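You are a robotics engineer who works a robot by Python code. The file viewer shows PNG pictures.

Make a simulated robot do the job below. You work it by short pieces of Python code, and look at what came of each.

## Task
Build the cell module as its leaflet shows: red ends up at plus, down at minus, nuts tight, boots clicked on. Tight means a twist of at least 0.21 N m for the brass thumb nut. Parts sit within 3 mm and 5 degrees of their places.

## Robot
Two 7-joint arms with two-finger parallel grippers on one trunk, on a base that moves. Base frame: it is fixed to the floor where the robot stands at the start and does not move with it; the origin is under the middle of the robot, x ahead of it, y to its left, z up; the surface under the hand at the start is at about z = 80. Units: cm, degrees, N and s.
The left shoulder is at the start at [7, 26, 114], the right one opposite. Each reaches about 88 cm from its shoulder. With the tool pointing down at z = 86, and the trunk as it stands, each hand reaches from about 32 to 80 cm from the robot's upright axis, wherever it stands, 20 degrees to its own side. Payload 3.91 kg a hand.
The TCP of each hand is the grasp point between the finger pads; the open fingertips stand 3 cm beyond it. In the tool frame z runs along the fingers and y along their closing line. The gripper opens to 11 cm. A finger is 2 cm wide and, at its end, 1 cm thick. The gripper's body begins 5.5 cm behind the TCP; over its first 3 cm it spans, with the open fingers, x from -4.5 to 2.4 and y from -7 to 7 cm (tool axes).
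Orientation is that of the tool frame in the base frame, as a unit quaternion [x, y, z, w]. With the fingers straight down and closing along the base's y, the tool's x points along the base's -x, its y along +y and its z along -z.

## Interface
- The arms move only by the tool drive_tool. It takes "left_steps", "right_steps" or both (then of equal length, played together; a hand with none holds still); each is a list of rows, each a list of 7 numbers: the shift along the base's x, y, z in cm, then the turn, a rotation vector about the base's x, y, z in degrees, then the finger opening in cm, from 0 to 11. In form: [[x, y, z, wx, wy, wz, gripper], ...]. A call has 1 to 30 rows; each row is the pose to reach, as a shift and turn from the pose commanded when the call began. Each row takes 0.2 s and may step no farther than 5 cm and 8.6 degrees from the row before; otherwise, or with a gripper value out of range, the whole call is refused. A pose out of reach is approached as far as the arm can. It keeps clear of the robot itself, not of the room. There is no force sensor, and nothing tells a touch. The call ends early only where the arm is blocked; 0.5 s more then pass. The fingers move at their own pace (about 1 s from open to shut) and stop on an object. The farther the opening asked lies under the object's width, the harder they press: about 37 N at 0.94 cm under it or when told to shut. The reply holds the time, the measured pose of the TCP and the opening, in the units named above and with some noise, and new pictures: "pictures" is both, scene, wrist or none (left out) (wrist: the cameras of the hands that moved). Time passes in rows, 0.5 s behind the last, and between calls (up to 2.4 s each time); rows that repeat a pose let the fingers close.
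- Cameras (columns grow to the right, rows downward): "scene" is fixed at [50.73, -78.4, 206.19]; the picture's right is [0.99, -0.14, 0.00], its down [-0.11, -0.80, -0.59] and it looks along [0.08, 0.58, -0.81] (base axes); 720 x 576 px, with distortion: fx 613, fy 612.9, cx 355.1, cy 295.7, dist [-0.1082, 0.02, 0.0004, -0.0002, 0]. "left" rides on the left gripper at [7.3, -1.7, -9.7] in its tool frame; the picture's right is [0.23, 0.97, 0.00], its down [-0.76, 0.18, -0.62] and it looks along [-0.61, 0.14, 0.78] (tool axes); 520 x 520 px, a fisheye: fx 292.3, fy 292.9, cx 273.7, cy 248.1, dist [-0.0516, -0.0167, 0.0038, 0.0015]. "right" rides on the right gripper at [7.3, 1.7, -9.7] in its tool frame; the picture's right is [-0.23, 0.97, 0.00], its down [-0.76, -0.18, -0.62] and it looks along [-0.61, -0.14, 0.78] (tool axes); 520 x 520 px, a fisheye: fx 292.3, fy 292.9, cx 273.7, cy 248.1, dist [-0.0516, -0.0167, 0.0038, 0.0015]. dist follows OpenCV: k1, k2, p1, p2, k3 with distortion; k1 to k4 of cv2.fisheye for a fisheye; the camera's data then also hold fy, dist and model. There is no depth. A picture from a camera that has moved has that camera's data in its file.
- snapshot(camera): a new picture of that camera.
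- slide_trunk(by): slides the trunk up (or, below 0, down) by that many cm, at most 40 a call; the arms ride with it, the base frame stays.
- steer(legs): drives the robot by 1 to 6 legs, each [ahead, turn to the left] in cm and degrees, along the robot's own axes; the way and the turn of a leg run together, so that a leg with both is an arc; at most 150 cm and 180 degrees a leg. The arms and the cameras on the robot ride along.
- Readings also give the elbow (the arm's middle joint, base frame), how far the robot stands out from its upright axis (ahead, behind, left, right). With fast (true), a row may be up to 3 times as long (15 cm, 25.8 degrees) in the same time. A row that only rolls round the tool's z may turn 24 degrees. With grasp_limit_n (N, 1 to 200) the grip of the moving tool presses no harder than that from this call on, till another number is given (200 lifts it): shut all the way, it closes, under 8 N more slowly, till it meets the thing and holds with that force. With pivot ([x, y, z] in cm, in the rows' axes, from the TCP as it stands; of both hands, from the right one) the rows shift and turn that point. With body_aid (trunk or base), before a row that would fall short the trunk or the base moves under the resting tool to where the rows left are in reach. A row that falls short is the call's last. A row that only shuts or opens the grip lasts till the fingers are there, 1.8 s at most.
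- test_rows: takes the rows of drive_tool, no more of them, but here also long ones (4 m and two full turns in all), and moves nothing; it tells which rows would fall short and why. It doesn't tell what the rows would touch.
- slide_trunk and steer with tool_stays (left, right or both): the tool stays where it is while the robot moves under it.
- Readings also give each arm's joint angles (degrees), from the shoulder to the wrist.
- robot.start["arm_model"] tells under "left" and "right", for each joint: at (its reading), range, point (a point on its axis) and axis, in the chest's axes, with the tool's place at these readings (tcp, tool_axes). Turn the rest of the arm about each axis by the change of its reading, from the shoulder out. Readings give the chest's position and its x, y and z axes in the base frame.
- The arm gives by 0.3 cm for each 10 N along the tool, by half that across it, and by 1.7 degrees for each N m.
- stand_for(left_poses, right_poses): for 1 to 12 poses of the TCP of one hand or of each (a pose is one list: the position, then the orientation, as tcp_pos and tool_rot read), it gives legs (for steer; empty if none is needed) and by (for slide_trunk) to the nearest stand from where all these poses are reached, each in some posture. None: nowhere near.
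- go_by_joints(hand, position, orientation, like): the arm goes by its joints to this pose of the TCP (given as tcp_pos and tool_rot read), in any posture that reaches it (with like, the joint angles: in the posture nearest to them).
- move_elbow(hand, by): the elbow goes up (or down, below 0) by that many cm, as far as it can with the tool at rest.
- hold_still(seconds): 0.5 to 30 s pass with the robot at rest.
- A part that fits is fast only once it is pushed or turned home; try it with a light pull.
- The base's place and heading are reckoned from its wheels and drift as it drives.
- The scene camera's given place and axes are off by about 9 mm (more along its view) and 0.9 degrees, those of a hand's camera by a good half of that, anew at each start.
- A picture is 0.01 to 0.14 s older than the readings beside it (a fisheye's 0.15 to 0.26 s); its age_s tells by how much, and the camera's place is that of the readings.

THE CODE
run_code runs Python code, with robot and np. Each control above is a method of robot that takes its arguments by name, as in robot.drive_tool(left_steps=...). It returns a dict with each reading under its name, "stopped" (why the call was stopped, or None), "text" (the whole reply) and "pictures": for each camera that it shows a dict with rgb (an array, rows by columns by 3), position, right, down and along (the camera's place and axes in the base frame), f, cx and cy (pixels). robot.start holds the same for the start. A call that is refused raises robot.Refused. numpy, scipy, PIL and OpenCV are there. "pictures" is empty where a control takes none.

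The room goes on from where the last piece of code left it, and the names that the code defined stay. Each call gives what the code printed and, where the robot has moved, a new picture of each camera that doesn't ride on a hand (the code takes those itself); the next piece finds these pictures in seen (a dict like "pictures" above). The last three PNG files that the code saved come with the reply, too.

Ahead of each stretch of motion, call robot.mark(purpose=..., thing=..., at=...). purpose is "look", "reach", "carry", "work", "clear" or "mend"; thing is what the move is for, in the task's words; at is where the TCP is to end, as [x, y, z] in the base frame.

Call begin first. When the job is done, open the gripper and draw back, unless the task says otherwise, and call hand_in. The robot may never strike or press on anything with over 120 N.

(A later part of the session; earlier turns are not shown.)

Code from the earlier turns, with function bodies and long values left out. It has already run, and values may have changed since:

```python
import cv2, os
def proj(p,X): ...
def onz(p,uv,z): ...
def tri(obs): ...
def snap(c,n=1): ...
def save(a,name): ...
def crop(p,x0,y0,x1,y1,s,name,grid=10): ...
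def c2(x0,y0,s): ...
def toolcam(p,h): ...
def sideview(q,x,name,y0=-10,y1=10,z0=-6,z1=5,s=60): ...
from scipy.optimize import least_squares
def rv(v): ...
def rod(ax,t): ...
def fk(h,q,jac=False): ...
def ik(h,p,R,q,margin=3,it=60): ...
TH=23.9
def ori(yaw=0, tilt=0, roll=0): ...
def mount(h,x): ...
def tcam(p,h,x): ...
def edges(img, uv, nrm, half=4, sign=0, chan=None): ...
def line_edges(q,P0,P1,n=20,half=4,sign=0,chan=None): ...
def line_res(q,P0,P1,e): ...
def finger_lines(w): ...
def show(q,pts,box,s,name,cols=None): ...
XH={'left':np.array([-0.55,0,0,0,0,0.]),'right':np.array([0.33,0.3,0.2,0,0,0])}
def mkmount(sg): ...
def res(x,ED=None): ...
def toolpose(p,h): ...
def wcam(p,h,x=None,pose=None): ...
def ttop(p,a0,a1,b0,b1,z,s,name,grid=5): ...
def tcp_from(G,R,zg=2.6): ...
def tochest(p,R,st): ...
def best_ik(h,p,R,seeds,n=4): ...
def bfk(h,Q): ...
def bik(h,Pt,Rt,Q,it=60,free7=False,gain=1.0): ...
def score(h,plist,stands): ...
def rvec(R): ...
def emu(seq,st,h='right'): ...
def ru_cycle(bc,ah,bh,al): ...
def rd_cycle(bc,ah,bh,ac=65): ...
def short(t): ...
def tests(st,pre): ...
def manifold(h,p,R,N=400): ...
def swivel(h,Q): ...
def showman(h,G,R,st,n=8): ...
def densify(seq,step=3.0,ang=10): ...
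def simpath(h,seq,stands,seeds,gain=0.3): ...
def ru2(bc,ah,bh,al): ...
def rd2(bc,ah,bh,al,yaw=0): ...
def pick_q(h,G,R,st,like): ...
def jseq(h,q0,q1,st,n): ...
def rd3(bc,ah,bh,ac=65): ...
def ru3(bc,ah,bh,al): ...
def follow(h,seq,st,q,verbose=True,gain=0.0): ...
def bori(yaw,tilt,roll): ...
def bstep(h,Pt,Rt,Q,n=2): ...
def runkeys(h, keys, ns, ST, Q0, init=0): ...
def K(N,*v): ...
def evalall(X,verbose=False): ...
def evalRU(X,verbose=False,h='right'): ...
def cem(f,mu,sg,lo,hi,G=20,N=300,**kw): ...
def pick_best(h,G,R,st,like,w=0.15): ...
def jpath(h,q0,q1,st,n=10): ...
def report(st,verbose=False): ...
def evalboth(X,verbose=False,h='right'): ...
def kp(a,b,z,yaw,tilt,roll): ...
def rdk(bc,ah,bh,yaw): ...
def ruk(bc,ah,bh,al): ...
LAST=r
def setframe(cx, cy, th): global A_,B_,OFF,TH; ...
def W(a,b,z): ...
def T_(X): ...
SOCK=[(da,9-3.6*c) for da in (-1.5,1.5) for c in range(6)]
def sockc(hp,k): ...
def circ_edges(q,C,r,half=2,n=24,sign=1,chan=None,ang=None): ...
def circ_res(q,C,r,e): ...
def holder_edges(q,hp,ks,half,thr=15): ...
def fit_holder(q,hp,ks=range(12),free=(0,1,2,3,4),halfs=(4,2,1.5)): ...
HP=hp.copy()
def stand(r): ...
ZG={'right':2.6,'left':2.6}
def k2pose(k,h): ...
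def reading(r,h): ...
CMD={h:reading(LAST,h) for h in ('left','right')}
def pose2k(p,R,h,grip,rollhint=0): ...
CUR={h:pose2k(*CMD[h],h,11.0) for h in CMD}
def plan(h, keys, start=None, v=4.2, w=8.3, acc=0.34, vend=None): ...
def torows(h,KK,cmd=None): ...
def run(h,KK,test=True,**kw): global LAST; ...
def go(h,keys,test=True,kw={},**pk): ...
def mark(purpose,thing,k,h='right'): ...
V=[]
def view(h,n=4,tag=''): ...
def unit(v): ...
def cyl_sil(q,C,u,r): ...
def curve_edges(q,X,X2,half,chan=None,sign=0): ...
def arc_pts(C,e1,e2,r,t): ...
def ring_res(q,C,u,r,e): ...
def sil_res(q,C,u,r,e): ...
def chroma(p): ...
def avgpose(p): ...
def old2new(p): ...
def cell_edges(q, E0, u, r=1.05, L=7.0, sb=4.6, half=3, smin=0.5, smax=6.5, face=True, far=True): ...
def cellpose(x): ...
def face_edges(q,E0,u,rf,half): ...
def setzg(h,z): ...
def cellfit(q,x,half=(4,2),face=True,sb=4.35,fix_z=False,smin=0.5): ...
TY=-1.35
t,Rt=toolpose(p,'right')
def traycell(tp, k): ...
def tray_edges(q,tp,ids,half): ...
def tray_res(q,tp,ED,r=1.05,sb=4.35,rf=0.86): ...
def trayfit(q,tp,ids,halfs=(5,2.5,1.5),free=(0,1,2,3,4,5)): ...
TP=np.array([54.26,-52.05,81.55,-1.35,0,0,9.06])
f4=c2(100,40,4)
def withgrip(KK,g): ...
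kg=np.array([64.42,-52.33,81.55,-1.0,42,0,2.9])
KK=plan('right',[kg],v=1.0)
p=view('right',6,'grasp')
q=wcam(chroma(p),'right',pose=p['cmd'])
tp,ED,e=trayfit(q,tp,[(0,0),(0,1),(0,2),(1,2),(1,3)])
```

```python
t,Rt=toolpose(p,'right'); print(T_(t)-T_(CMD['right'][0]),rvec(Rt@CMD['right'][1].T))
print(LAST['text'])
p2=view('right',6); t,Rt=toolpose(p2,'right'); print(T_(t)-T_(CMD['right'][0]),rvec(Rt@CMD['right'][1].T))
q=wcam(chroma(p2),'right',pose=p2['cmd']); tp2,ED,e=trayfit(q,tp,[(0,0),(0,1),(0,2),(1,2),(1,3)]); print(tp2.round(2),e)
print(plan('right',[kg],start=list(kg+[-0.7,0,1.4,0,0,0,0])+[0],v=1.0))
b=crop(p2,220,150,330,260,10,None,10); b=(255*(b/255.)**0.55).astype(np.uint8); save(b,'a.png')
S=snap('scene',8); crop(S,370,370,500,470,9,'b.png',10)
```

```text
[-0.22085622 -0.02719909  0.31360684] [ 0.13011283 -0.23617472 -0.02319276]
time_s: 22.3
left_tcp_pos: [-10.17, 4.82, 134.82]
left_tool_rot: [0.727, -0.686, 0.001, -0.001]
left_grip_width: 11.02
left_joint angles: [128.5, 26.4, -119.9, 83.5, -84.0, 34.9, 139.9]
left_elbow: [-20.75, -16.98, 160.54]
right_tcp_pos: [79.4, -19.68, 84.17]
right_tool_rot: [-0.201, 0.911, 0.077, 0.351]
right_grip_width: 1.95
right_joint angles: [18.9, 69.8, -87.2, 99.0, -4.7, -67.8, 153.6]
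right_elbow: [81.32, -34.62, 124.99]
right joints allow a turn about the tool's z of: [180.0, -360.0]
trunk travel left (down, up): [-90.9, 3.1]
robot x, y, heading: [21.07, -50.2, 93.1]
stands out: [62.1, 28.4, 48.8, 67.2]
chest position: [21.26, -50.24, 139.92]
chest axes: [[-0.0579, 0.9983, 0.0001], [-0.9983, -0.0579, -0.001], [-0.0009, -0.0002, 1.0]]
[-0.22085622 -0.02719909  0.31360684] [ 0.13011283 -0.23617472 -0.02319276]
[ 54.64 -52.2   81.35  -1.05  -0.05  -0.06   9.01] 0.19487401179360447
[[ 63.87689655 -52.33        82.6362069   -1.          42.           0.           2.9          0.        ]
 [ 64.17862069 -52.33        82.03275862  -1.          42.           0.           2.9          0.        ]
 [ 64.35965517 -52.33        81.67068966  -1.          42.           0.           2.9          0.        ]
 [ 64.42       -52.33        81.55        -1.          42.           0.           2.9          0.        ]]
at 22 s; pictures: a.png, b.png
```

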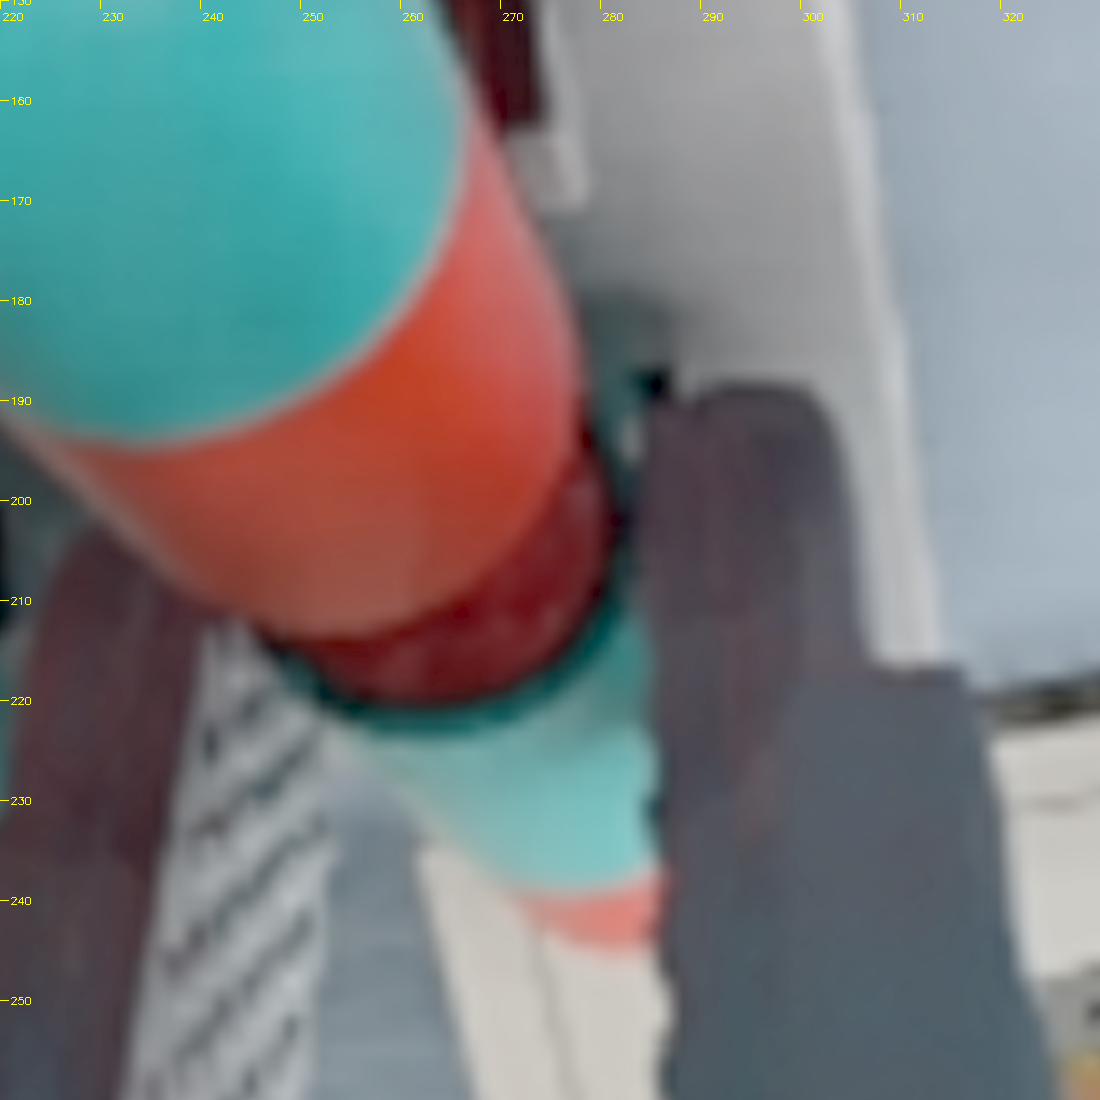

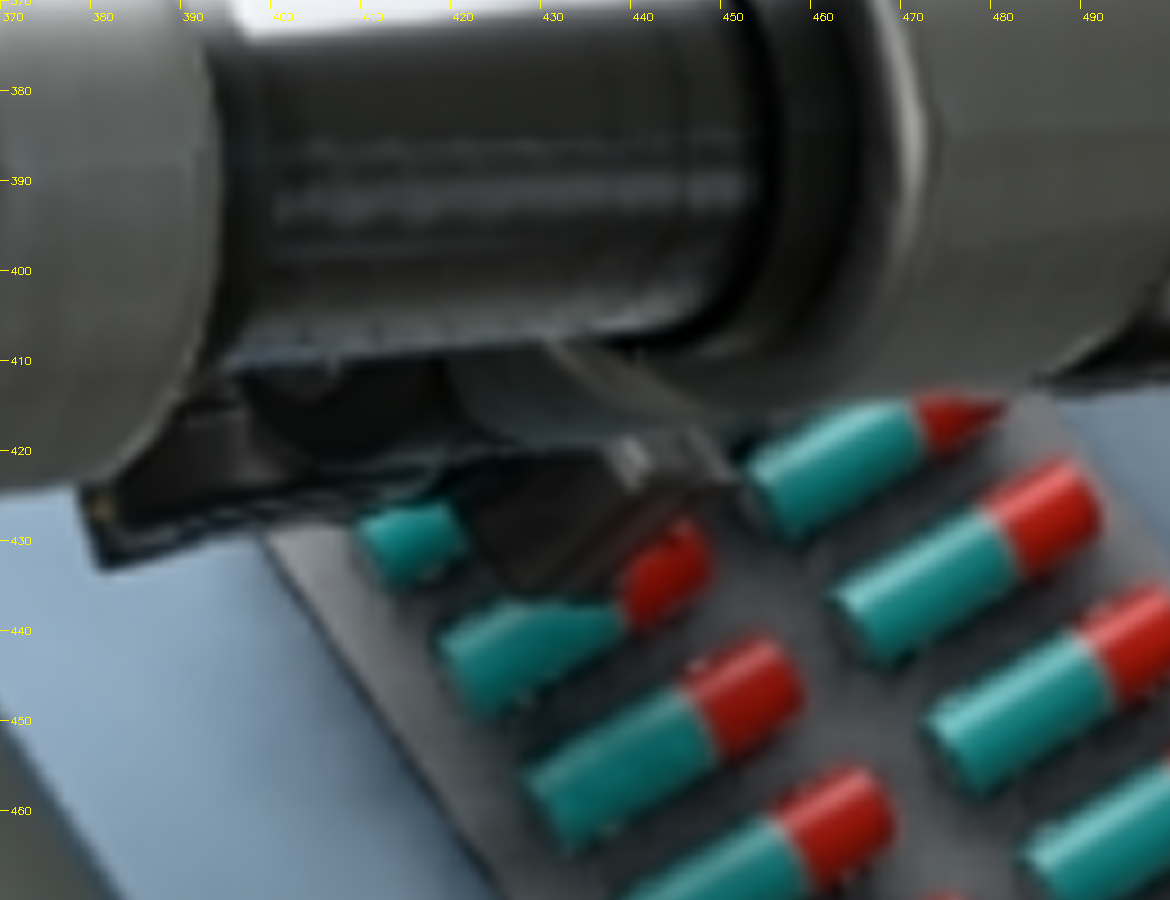

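```python
mark('mend','cell',kg)
k=CUR['right'].copy(); k[6]=2.7
run('right',k[None])
p=view('right',6); t,Rt=toolpose(p,'right'); print(T_(t)-T_(CMD['right'][0]),rvec(Rt@CMD['right'][1].T))
q=wcam(chroma(p),'right',pose=p['cmd']); tp2,ED,e=trayfit(q,tp,[(0,0),(0,1),(0,2),(1,2),(1,3)]); print(tp2.round(2),e); print(LAST['chest axes'])
b=crop(p,220,150,330,260,10,None,10); b=(255*(b/255.)**0.55).astype(np.uint8); save(b,'a.png')
```

```text
t=23.4 n=1 err [-0.08 -0.04  0.18] [ 0.02 -0.15  0.08] grip 2.62 q [ 19.  70. -88.  98.  -4. -68. 153.] trunk 139.83 
[-0.10252848 -0.13131661  0.06057952] [ 0.04093785 -0.29773768 -0.01485331]
[ 54.65 -52.09  81.7   -1.45  -0.1   -0.04   9.01] 0.18855110610159115
[[-0.0576, 0.9983, -0.0001], [-0.9983, -0.0576, -0.0002], [-0.0002, 0.0001, 1.0]]
at 23 s; pictures: scene, a.png
```

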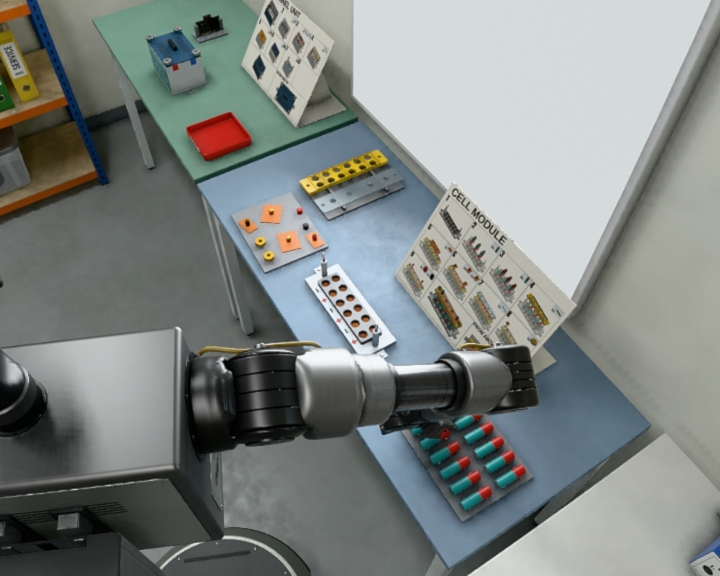

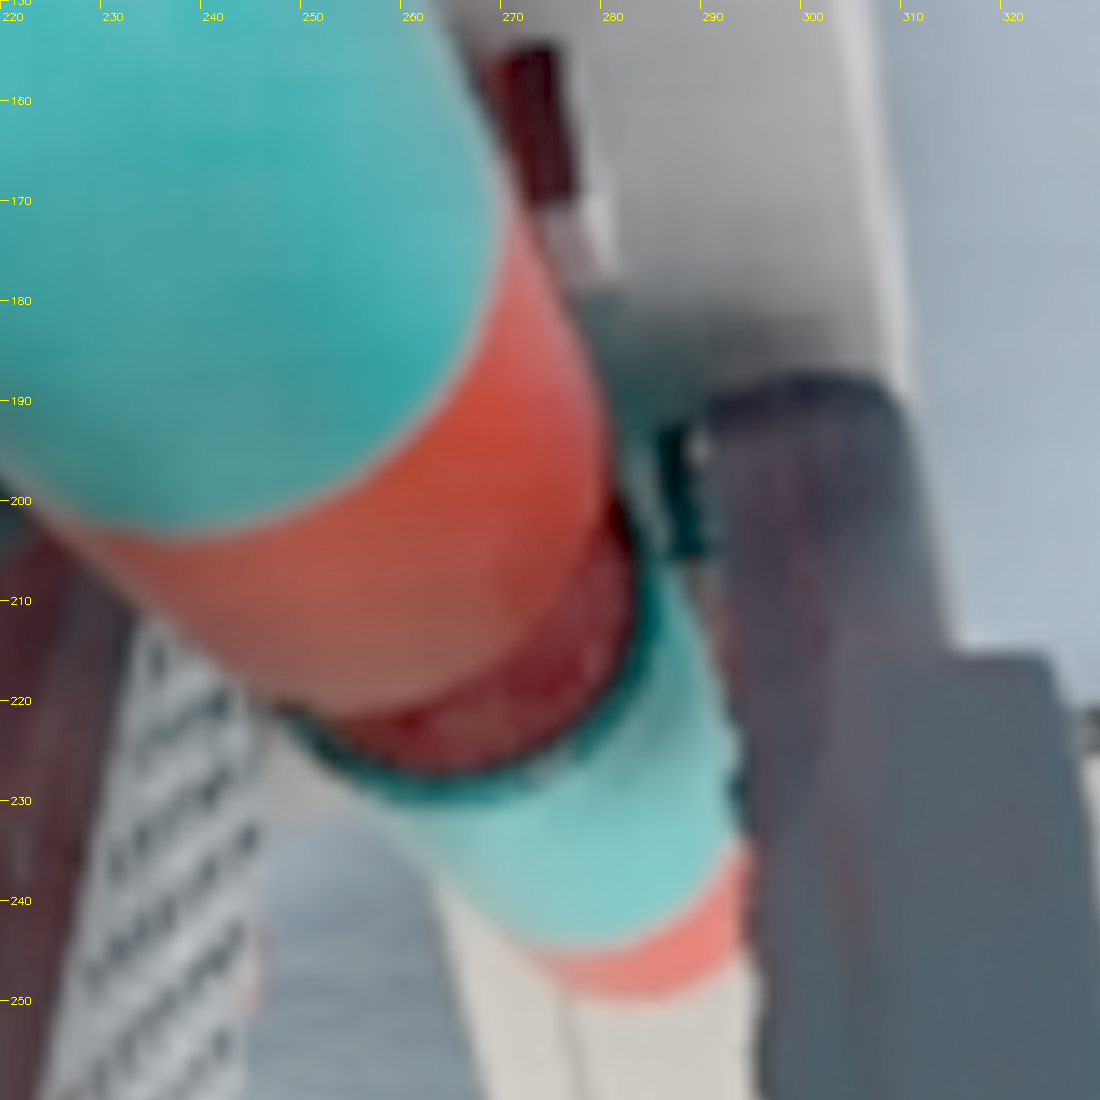

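```python
mark('reach','cell',kg)
k=CUR['right'].copy(); k[6]=0
run('right',k[None])
p=view('right',6,'grasp'); t,Rt=toolpose(p,'right'); print(T_(t)-T_(CMD['right'][0]),rvec(Rt@CMD['right'][1].T))
q=wcam(chroma(p),'right',pose=p['cmd']); tp2,ED,e=trayfit(q,tp2,[(0,0),(0,1),(0,2),(1,2),(1,3)]); print(tp2.round(2),e); print(LAST['chest axes'])
PG=p
show(q,[np.concatenate(list(d.values())) for d in ED.values()],(20,40,380,300),4,'a.png')
```

```text
t=23.9 n=1 err [-0.05 -0.03  0.17] [-0.03 -0.24 -0.18] grip 2.57 q [ 19.  70. -88.  98.  -4. -68. 153.] trunk 139.83 
[-0.07251758 -0.11485131  0.03633199] [ 0.06260537 -0.27009519 -0.02946142]
[ 54.63 -52.13  81.63  -1.43  -0.09  -0.1    9.01] 0.20068817718480705
[[-0.0577, 0.9983, -0.0002], [-0.9983, -0.0577, 0.0001], [0.0, 0.0002, 1.0]]
at 24 s; pictures: scene, a.png
```

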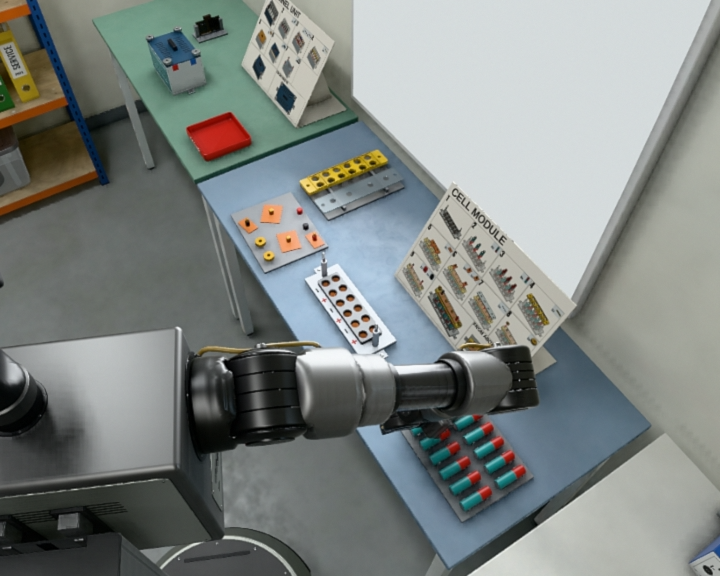

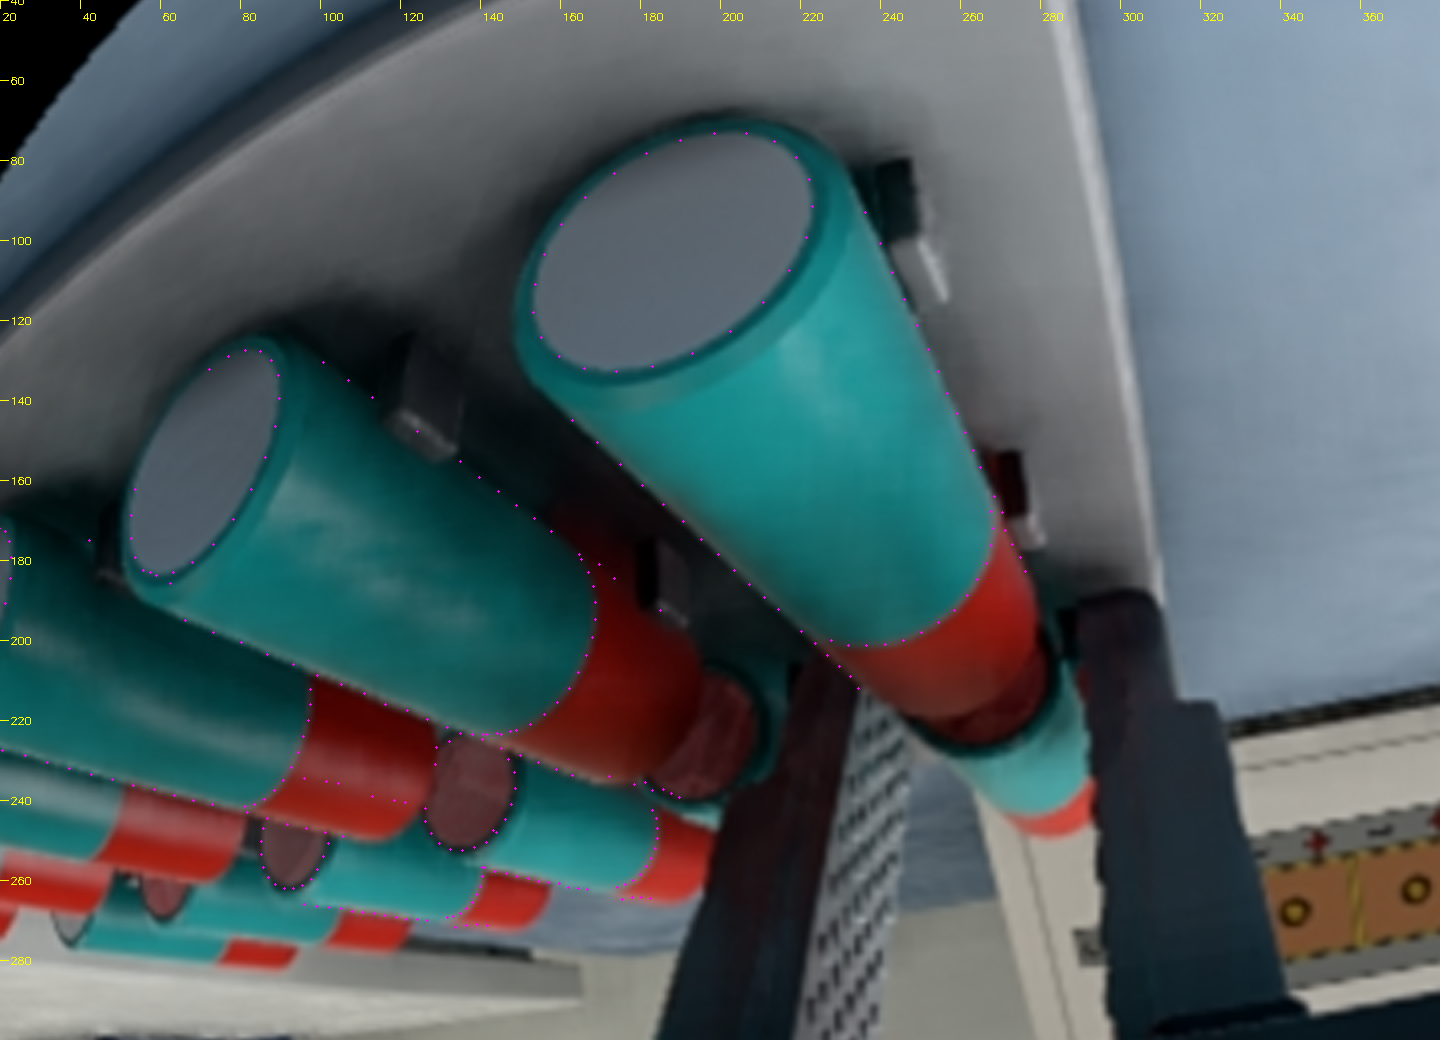

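```python
def setg(k,g): k=np.array(k,float).copy(); k[6]=g; return k
k0=CUR['right'].copy(); k1=k0+[-0.28,0.03,0.14,-0.3,0,0,0,0]
mark('mend','cell',k1)
run('right',np.array([setg(k0,2.9),setg(k1,2.9),setg(k1,2.9),setg(k1,2.9),setg(k1,0)]))
p=view('right',6,'grasp'); t,Rt=toolpose(p,'right'); print(T_(t)-T_(CMD['right'][0]),rvec(Rt@CMD['right'][1].T))
q=wcam(chroma(p),'right',pose=p['cmd']); tp2,ED,e=trayfit(q,tp2,[(0,0),(0,1),(0,2),(1,2),(1,3)]); print(tp2.round(2),e); print(LAST['chest axes'])
PG=p
b=crop(p,220,150,330,260,10,None,10); b=(255*(b/255.)**0.55).astype(np.uint8); save(b,'a.png')
```

```text
t=25.3 n=5 err [-0.12 -0.08  0.13] [-0.24 -0.26 -0.34] grip 1.94 q [ 18.  70. -86.  99.  -6. -68. 155.] trunk 139.71 
[-0.05193714 -0.20123843  0.06733236] [ 0.0134552  -0.28931348 -0.34042039]
[ 54.59 -52.18  81.65  -1.06   0.01   0.06   9.01] 0.17905693332481298
[[-0.0577, 0.9983, 0.0003], [-0.9983, -0.0577, 0.0003], [0.0003, -0.0003, 1.0]]
at 25 s; pictures: scene, a.png
```

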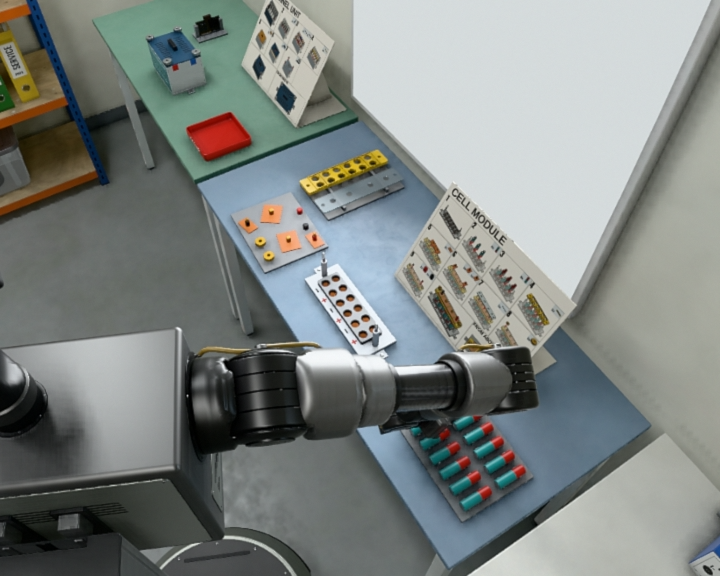

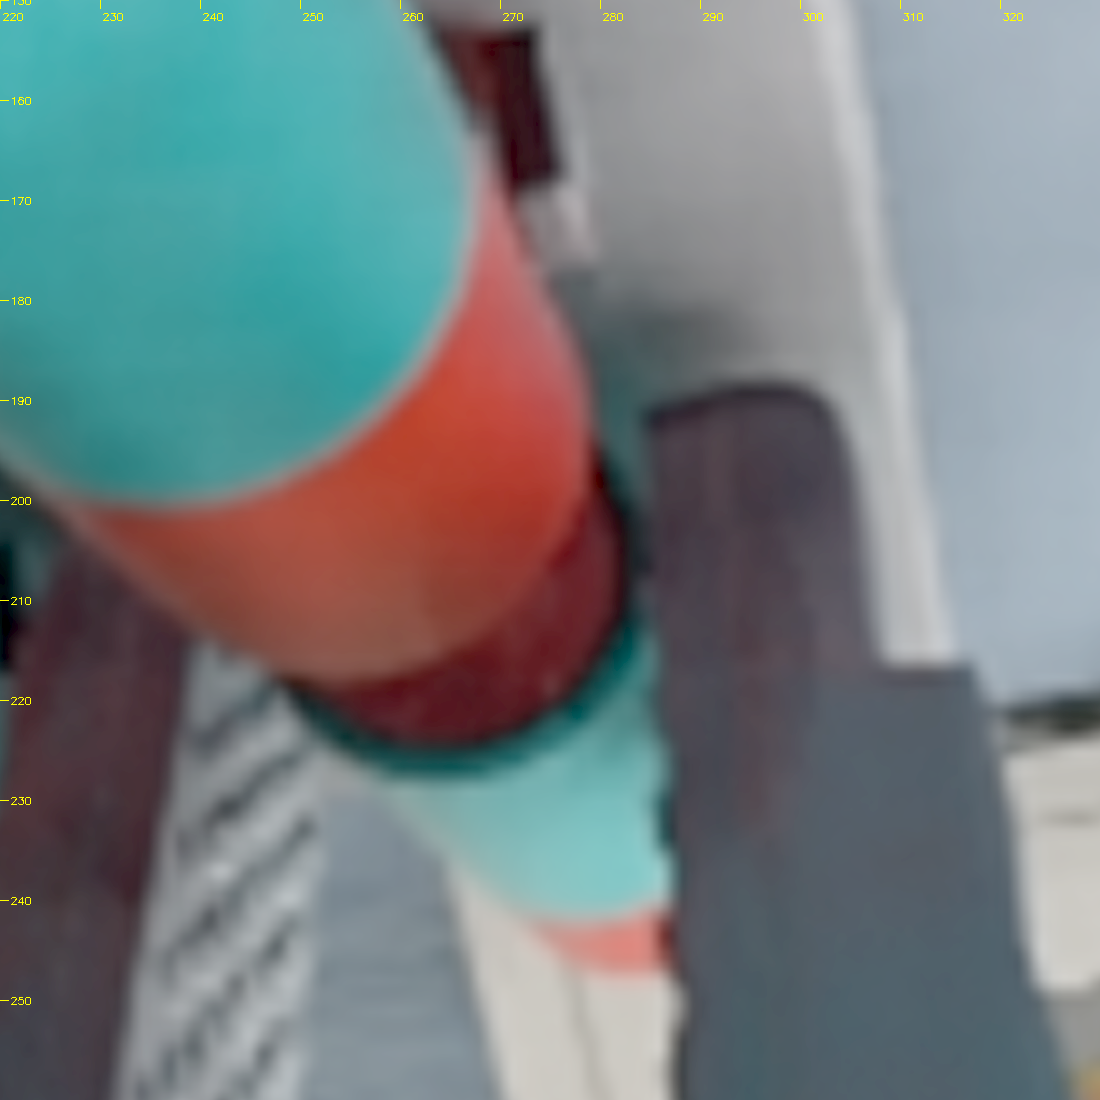

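```python
KG0=CUR['right'].copy(); print(KG0)
mark('carry','cell',(61.5,-7.4,87.5,0,48,-180,0))
go('right',[CUR['right']+[0,0.3,4.5,0,0,0,0,0]],v=2.5)
p=view('right',6,'held')
b=crop(p,210,150,330,270,9,None,10); b=(255*(b/255.)**0.7).astype(np.uint8); save(b,'a.png')
```

```text
[ 64.14 -52.3   81.69  -1.3   42.     0.     0.     0.  ]
t=26.4 n=4 err [ 0.03 -0.14  0.18] [-0.02 -0.1  -0.14] grip 1.98 q [ 16.  75. -78. 107. -18. -71. 161.] trunk 139.8
at 26 s; pictures: scene, a.png
```

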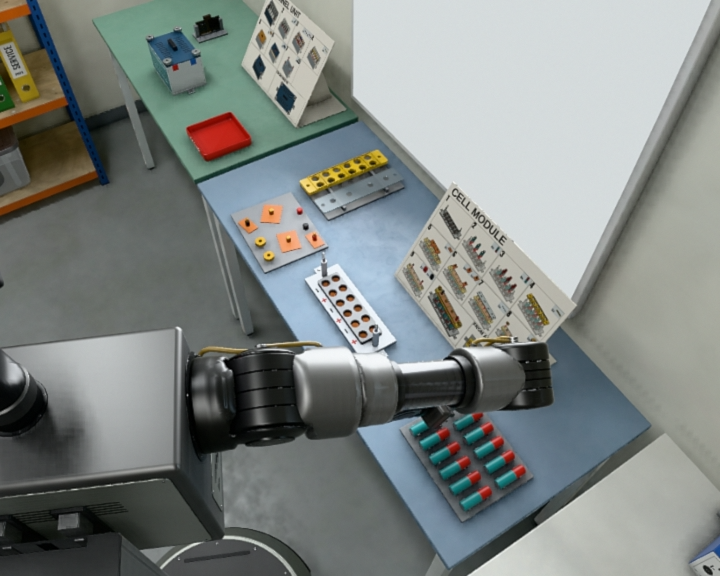

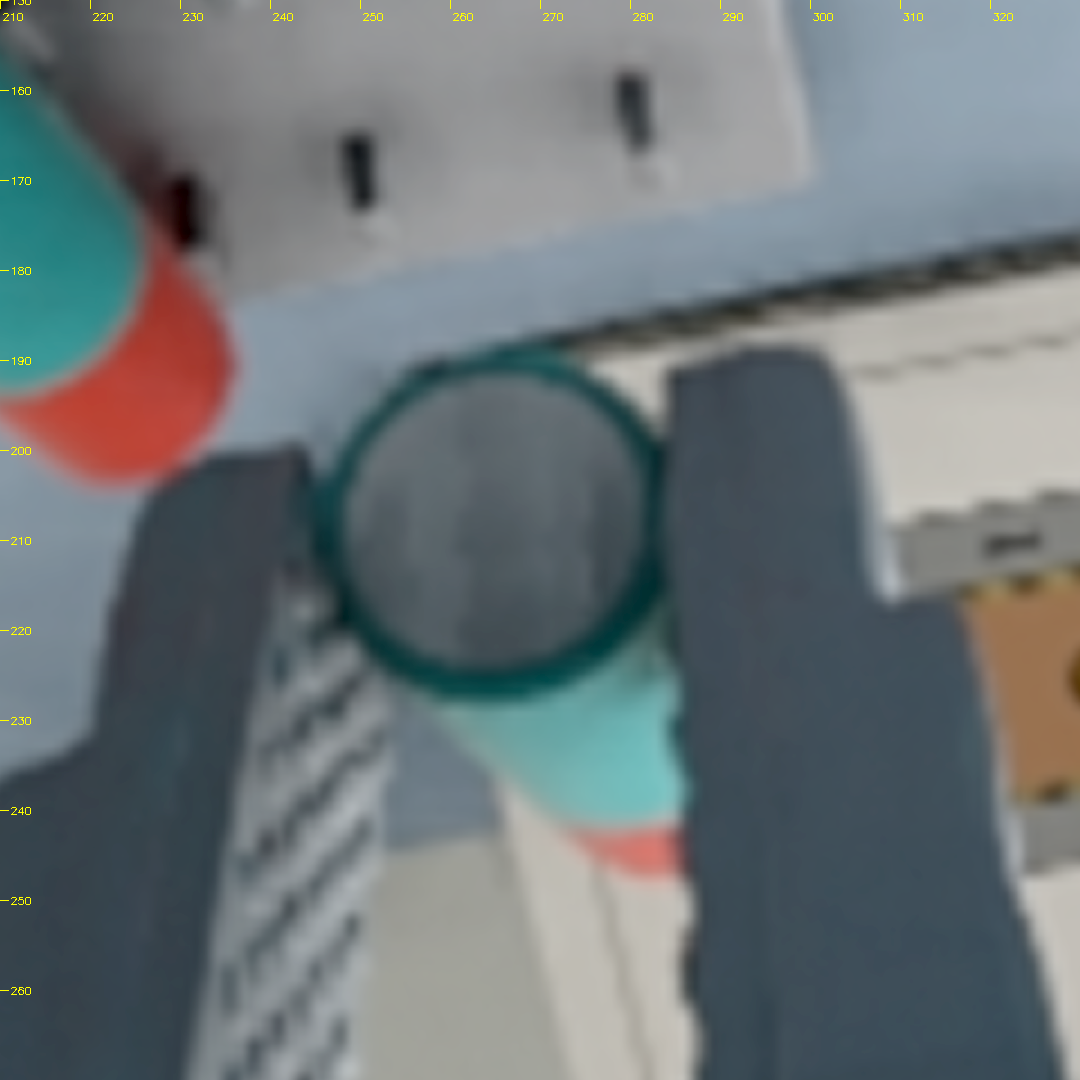

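```python
def fingermask(qt,w,grow=1.5):
    m=np.zeros((520*4,520*4),np.uint8)
    for s in (-1,1):
        for (z0,z1,th) in ((0,3,0.9),(-5.5,0.05,1.4)):
            g=np.array([[x,s*y,z] for x in np.linspace(-1,1,3) for y in (w/2,w/2+th) for z in np.linspace(z0,z1,8)])
            cv2.fillConvexPoly(m,cv2.convexHull((proj(qt,g)*4).round().astype(np.int32)),1)
    return m
def occl(qt,X,w,grow=0.06):
    # is tool-frame point X hidden by a finger or the body
    o=qt['position']; s=np.linspace(0.2,0.995,160)[None,:,None]; Pp=o+(X[:,None,:]-o)*s; ay=np.abs(Pp[...,1])
    th=np.where(Pp[...,2]>0,0.9,1.4)
    f=(np.abs(Pp[...,0])<1+grow)&(Pp[...,2]<3+grow)&(ay>w/2-grow)&(ay<w/2+th+grow)
    b=(Pp[...,0]<2.5)&(Pp[...,2]<-5.3)
    return (f|b).any(1)
def heldpose(x):
    # x: held-end centre (3), angle from tool z towards -x, side angle
    a,s=np.radians(x[3]),np.radians(x[4]); return np.array(x[:3]),np.array([-np.sin(a)*np.cos(s),np.sin(s),np.cos(a)*np.cos(s)])
def held_edges(qt,x,kind,half,w=2.0):
    E,u=heldpose(x); sb=4.35 if kind=='rd' else 2.65; r=1.05; chroma(qt); out={}
    sil,e1,e2,am=cyl_sil(qt,E,u,r); ee=[]
    s=np.r_[np.linspace(1.2,sb-0.25,12),np.linspace(sb+0.25,6.7,10)][:,None]
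    for o in sil:
        X=E+o+s*u; e,st=curve_edges(qt,X,X+0.01*u,half); ee.append(e[(st>6)&~occl(qt,X,w,0.1)])
    out['sil']=np.concatenate(ee)
    t=np.linspace(-1,1,25)*am*0.9
    for n,ss,rr,ch in (('bnd',sb,r,qt['rg']),('end',6.95,r,qt['rg'])):
        X=arc_pts(E+ss*u,e1,e2,rr,t); e,st=curve_edges(qt,X,arc_pts(E+ss*u,e1,e2,rr,t+0.01),half,chan=ch); out[n]=e[(st>8)&~occl(qt,X,w,0.1)]
    t=np.arange(36)*np.pi/18
    if kind=='rd':
        X=arc_pts(E,e1,e2,0.86,t); e,st=curve_edges(qt,X,arc_pts(E,e1,e2,0.86,t+0.01),half,chan=qt['rgb'][...,0]); out['face']=e[st>4]
    else:
        t=np.pi+np.linspace(-0.9,0.9,15); X=arc_pts(E+0.1*u,e1,e2,1.04,t); e,st=curve_edges(qt,X,arc_pts(E+0.1*u,e1,e2,1.04,t+0.01),half,chan=qt['rg']); out['top']=e[st>8]
    return out
def held_res(qt,x,ED,kind):
    E,u=heldpose(x); sb=4.35 if kind=='rd' else 2.65; r=[]
    if len(ED['sil']): r.append(sil_res(qt,E,u,1.05,ED['sil']))
    for n,ss,rr in (('bnd',sb,1.05),('end',6.95,1.05),('face',0,0.86),('top',0.1,1.04)):
        if len(ED.get(n,[])): r.append(ring_res(qt,E+ss*u,u,rr,ED[n]))
    return np.concatenate(r)
def heldfit(p,x,kind,halfs=(4,2,1.5),prior=None):
    qt=tcam(chroma(p),p['h'],XH[p['h']]); x=np.array(x,float); x0=x.copy()
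    for half in halfs:
        ED=held_edges(qt,x,kind,half)
        s=least_squares(lambda y:np.r_[held_res(qt,y,ED,kind),(y-x0)*(np.array([0.3,0.3,0.3,0.05,0.05]) if prior is None else prior)],x,loss='cauchy',f_scale=0.4); x=s.x
    return x,ED,qt,s
x,ED,qt,s=heldfit(V[-1],[0.5,0,2.3,42+6,0],'rd',halfs=(5,3,2,1.5)); print(x.round(2),np.median(np.abs(s.fun)),0.3*np.sqrt(np.diag(np.linalg.inv(s.jac.T@s.jac))).round(3))
E,u=heldpose(x); print('far end',E+7*u); HX=x.copy()
show(qt,list(ED.values()),(220,170,310,260),12,'a.png')
```

```text
[ 1.02  0.11  1.69 47.14  0.03] 0.20379038198079594 [0.0387 0.0171 0.0636 0.1575 0.2031]
far end [-4.1092235   0.11610254  6.45422091]
at 26 s; pictures: a.png
```

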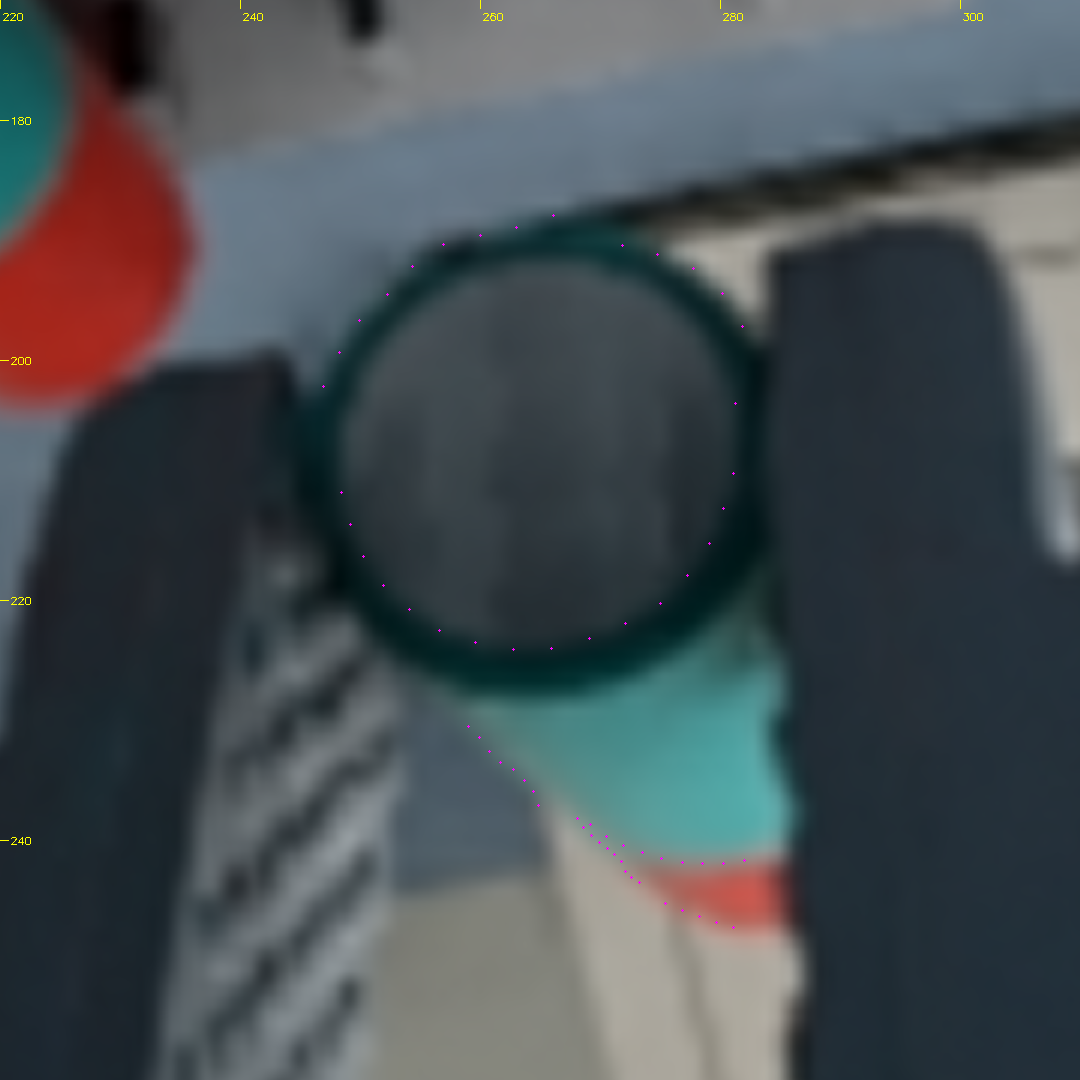

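```python
def sedges(q,X,X2,Xout,half,chan,sign):
    uv=proj(q,X); tt=proj(q,X2)-uv; tt/=np.linalg.norm(tt,axis=1)[:,None]; nr=np.stack([-tt[:,1],tt[:,0]],1)
    nr*=np.sign(((proj(q,Xout)-uv)*nr).sum(1))[:,None]
    return edges(q['rgb'],uv,nr,half,sign,chan)
def held_edges(qt,x,kind,half,w=2.0):
    E,u=heldpose(x); sb=4.35 if kind=='rd' else 2.65; r=1.05; chroma(qt); out={}
    sil,e1,e2,am=cyl_sil(qt,E,u,r); ee=[]
    s=np.r_[np.linspace(1.2,sb-0.25,12),np.linspace(sb+0.25,6.7,8)][:,None]
    for o in sil:
        X=E+o+s*u; e,st=curve_edges(qt,X,X+0.01*u,half); ee.append(e[(st>6)&~occl(qt,X,w,0.1)])
    out['sil']=np.concatenate(ee)
    t=np.linspace(-1,1,25)*am*0.9; sg=1 if kind=='rd' else -1
    for n,ss,sn in (('bnd',sb,sg),('end',6.95,-sg)):
        X=arc_pts(E+ss*u,e1,e2,r,t); e,st=sedges(qt,X,arc_pts(E+ss*u,e1,e2,r,t+0.01),X+0.05*u,half,qt['rg'],sn); out[n]=e[(st>6)&~occl(qt,X,w,0.1)]
    t=np.arange(36)*np.pi/18
    if kind=='rd':
        X=arc_pts(E,e1,e2,0.86,t); e,st=sedges(qt,X,arc_pts(E,e1,e2,0.86,t+0.01),arc_pts(E,e1,e2,0.9,t),half,qt['rgb'][...,0],-1); out['face']=e[st>4]
    else:
        t=np.pi+np.linspace(-0.9,0.9,15); C=E+0.1*u; X=arc_pts(C,e1,e2,1.04,t); e,st=sedges(qt,X,arc_pts(C,e1,e2,1.04,t+0.01),arc_pts(C,e1,e2,1.1,t),half,qt['rg'],-1); out['top']=e[st>8]
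    return out
x,ED,qt,s=heldfit(V[-1],[0.5,0,2.3,42+6,0],'rd',halfs=(5,3,2,1.5)); print(x.round(2),np.median(np.abs(s.fun)),0.3*np.sqrt(np.diag(np.linalg.inv(s.jac.T@s.jac))).round(3))
E,u=heldpose(x); print('far end',E+7*u); HX=x.copy()
show(qt,list(ED.values()),(220,170,310,260),12,'a.png')
# expected from the tray fit at the grasp
E0,u0=traycell(tp2,(1,0)); t,R=PG['cmd']; print(R.T@(E0-t),np.degrees(np.arctan2(-(R.T@u0)[0],(R.T@u0)[2])),np.degrees((R.T@u0)[1]))
```

```text
[ 0.36 -0.07  2.67 47.8   0.18] 0.08598507709915568 [0.0237 0.0081 0.0402 0.1458 0.1875]
far end [-4.82888581 -0.04676372  7.36808363]
[ 0.42835623 -0.05390235  2.52120223] 47.98771625871795 0.24304776860683966
at 26 s; pictures: a.png
```

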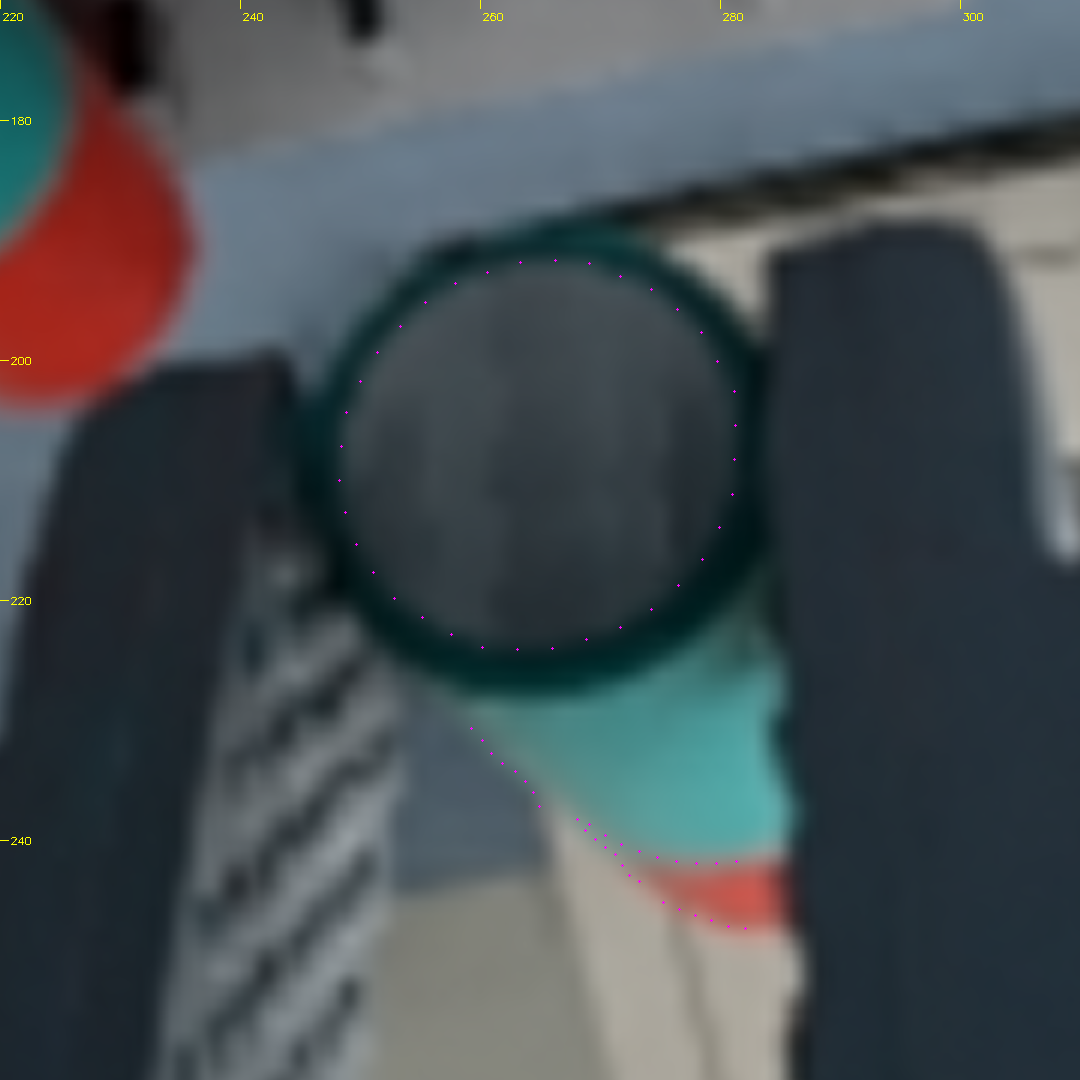

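```python
def boxpts(x0,x1,y0,y1,z0,z1,st=0.7):
    g=np.stack(np.meshgrid(*[np.linspace(a,b,max(2,int((b-a)/st)+2)) for a,b in ((x0,x1),(y0,y1),(z0,z1))],indexing='ij'),-1).reshape(-1,3)
    on=(np.isclose(g,[x0,y0,z0])|np.isclose(g,[x1,y1,z1])).any(1); return g[on]
def handpts(h,w):
    P={}
    P['finger']=np.concatenate([np.r_[boxpts(-1,1,w/2,w/2+0.9,0,3,0.3),boxpts(-1,1,w/2,w/2+1.4,-4.5,0,0.4),boxpts(-1.3,1.3,w/2,w/2+1.9,-5.5,-4.3)]*[1,s,1] for s in (-1,1)])
    t=np.linspace(0,2*np.pi,24); P['body']=np.r_[boxpts(-4.5,2.4,-7.3,7.3,-12.5,-5.5),np.array([[5.5*np.cos(a),5.5*np.sin(a),z] for a in t for z in np.arange(-24,-12,1.5)])]
    c,Rc=mount(h,XH[h]); P['cam']=c+boxpts(-1.6,1.6,-1.6,1.6,-3,0.3)@Rc
    return P
def sd_box(X,lo,hi):
    d=np.maximum(np.array(lo)-X,X-np.array(hi)); return np.linalg.norm(np.maximum(d,0),axis=-1)+np.minimum(d.max(-1),0)
def sd_cyl(X,a,b,r,z0,z1):
    d=np.stack([np.hypot(X[...,0]-a,X[...,1]-b)-r,np.maximum(z0-X[...,2],X[...,2]-z1)],-1); return np.linalg.norm(np.maximum(d,0),axis=-1)+np.minimum(d.max(-1),0)
PLACED=[]; ONTRAY=[(r,c) for r in (0,1) for c in range(6)]; ONTRAY.remove((1,0)); EXTRA={}
def obstacles(X):
    o={'table':sd_box(X,[45,-79,75],[100,45,80]),'holder':sd_box(X,[56.8,-27.2,80],[63.2,-5.6,82.3])}
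    o['post']=np.minimum.reduce([np.minimum(sd_cyl(X,60,b,0.3,80,90),sd_cyl(X,60,b,0.65,80,86.9)) for b in (-4.15,-28.65)])
    L=np.stack([(X[...,0]-75.2)*0.942-(X[...,2]-80)*0.335,X[...,1],(X[...,0]-75.2)*0.335+(X[...,2]-80)*0.942],-1); o['leaflet']=sd_box(L,[0,-55,0],[3,-12.7,29.7])
    if PLACED: o['cells']=np.minimum.reduce([sd_cyl(X,60+SOCK[k][0],-16.4+SOCK[k][1],1.05,81,88.1) for k in PLACED])
    if ONTRAY:
        ds=[]
        for k in ONTRAY:
            E=T_(traycell(TP,k)[0]); ds.append(sd_cyl(X[...,[2,1,0]],E[2],E[1]-0.08,1.05,E[0],E[0]+7))
        o['traycells']=np.minimum.reduce(ds)
    for n,f in EXTRA.items(): o[n]=f(X)
    return o
def cellpts(x):
    E,u=heldpose(x); e1=unit(np.cross(u,[0,1,0])); e2=np.cross(u,e1); t=np.arange(12)*np.pi/6
    return np.concatenate([arc_pts(E+s*u,e1,e2,1.05,t) for s in np.linspace(0,7,8)])
def clear(h,KK,held=None,w=None,lim=2.5,start=True):
    KK=np.r_[CUR[h][None],KK] if start else KK
    KK=np.concatenate([np.linspace(a,b,3)[:-1] for a,b in zip(KK[:-1],KK[1:])]+[KK[-1:]])
    P=handpts(h,w if w is not None else max(KK[-1][6],2.0))
    if held is not None: P['held']=held
    best={}
    for i,k in enumerate(KK):
        p,R=k2pose(k,h)
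        for n,pts in P.items():
            for m,d in obstacles(T_(p+pts@R.T)).items():
                d=d.min()
                if d<best.get((n,m),(lim,))[0]: best[n,m]=(round(float(d),2),i/2)
    return best
# socket depth from the first close picture
p=V[1]; q=wcam(p,'right',pose=p['cmd']); hp,E,e=fit_holder(q,HP); print(hp.round(2))
for zb in (80.9,81.1,81.3,81.5):
    ee=[]
    for k in (0,1,2,6,7,8):
        C=sockc(hp,k); C[2]=zb; d=C-q['position']; a0=np.arctan2(d[1],d[0]); e,st=circ_edges(q,C,hp[4],1.5,sign=-1,chan=q['rgb'][...,0],ang=a0+np.linspace(-.7,.7,9)); ee.append(np.mean(np.linalg.norm(onz(q,e,zb)-C,axis=1)))
    print(zb,np.round(ee,2))
setframe(61.76,11.57,25.92); TP=np.array([54.5,-52.15,81.62,-1.2,0,0,9.01])
for h in CUR: CUR[h][:3]=T_(CMD[h][0]+ZG[h]*CMD[h][1][:,2])
kh=(61.55,-7.4,89.6,0,48,-180,0)
KK=plan('right',[(66,-36,97,5,33,-95,0),(61.55,-7.4,95.5,0,46,-180,0,0,(0.35,0.7)),kh]); print(len(KK),clear('right',KK,cellpts(HX)))
print(robot.test_rows(right_steps=torows('right',KK[:30]))['text'])
```

```text
[61.74 11.57 25.88 82.27  1.09]
80.9 [1.2  1.17 1.16 1.2  1.18 1.17]
81.1 [1.07 1.05 1.07 1.07 1.06 1.07]
81.3 [0.93 0.94 0.98 0.93 0.94 0.97]
81.5 [0.88 0.9  0.92 0.87 0.89 0.91]
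25 {('finger', 'post'): (1.05, 24.5), ('held', 'post'): (1.9, 24.0), ('held', 'holder'): (0.68, 25.0)}
every row is in reach
at 26 s; pictures: scene
```

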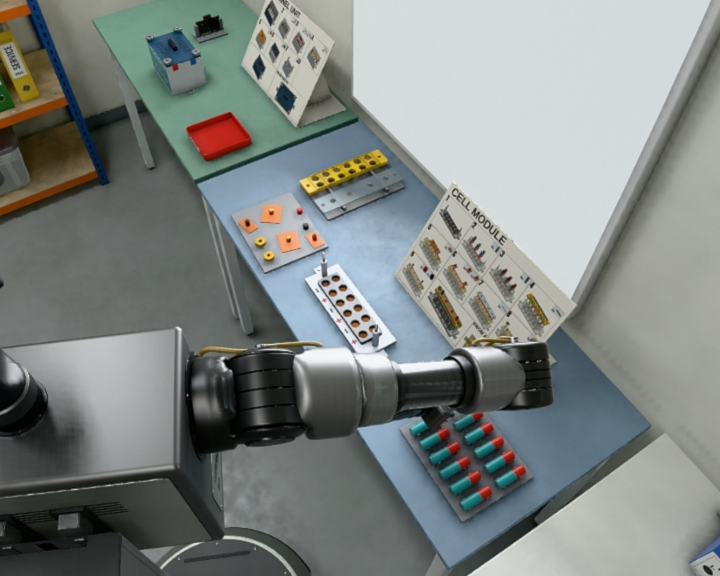

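```python
run('right',KK,test=False)
p=view('right',6,'hover'); t,Rt=toolpose(p,'right'); print(T_(t)-T_(CMD['right'][0]),rvec(Rt@CMD['right'][1].T))
crop(p,60,60,460,330,3.2,'a.png',20)
b=crop(p,220,170,330,280,10,None,10); b=(255*(b/255.)**0.7).astype(np.uint8); save(b,'b.png')
```

```text
t=32.0 n=25 err [-0.03 -0.09 -0.03] [ 0.   -0.08 -0.1 ] grip 1.98 q [  68.    5. -126.   23.  -60.  -25.   11.] trunk 139.8 
[-0.08331075 -0.0853948   0.02930741] [ 0.03960863 -0.00389703  0.00609169]
at 32 s; pictures: scene, a.png, b.png
```

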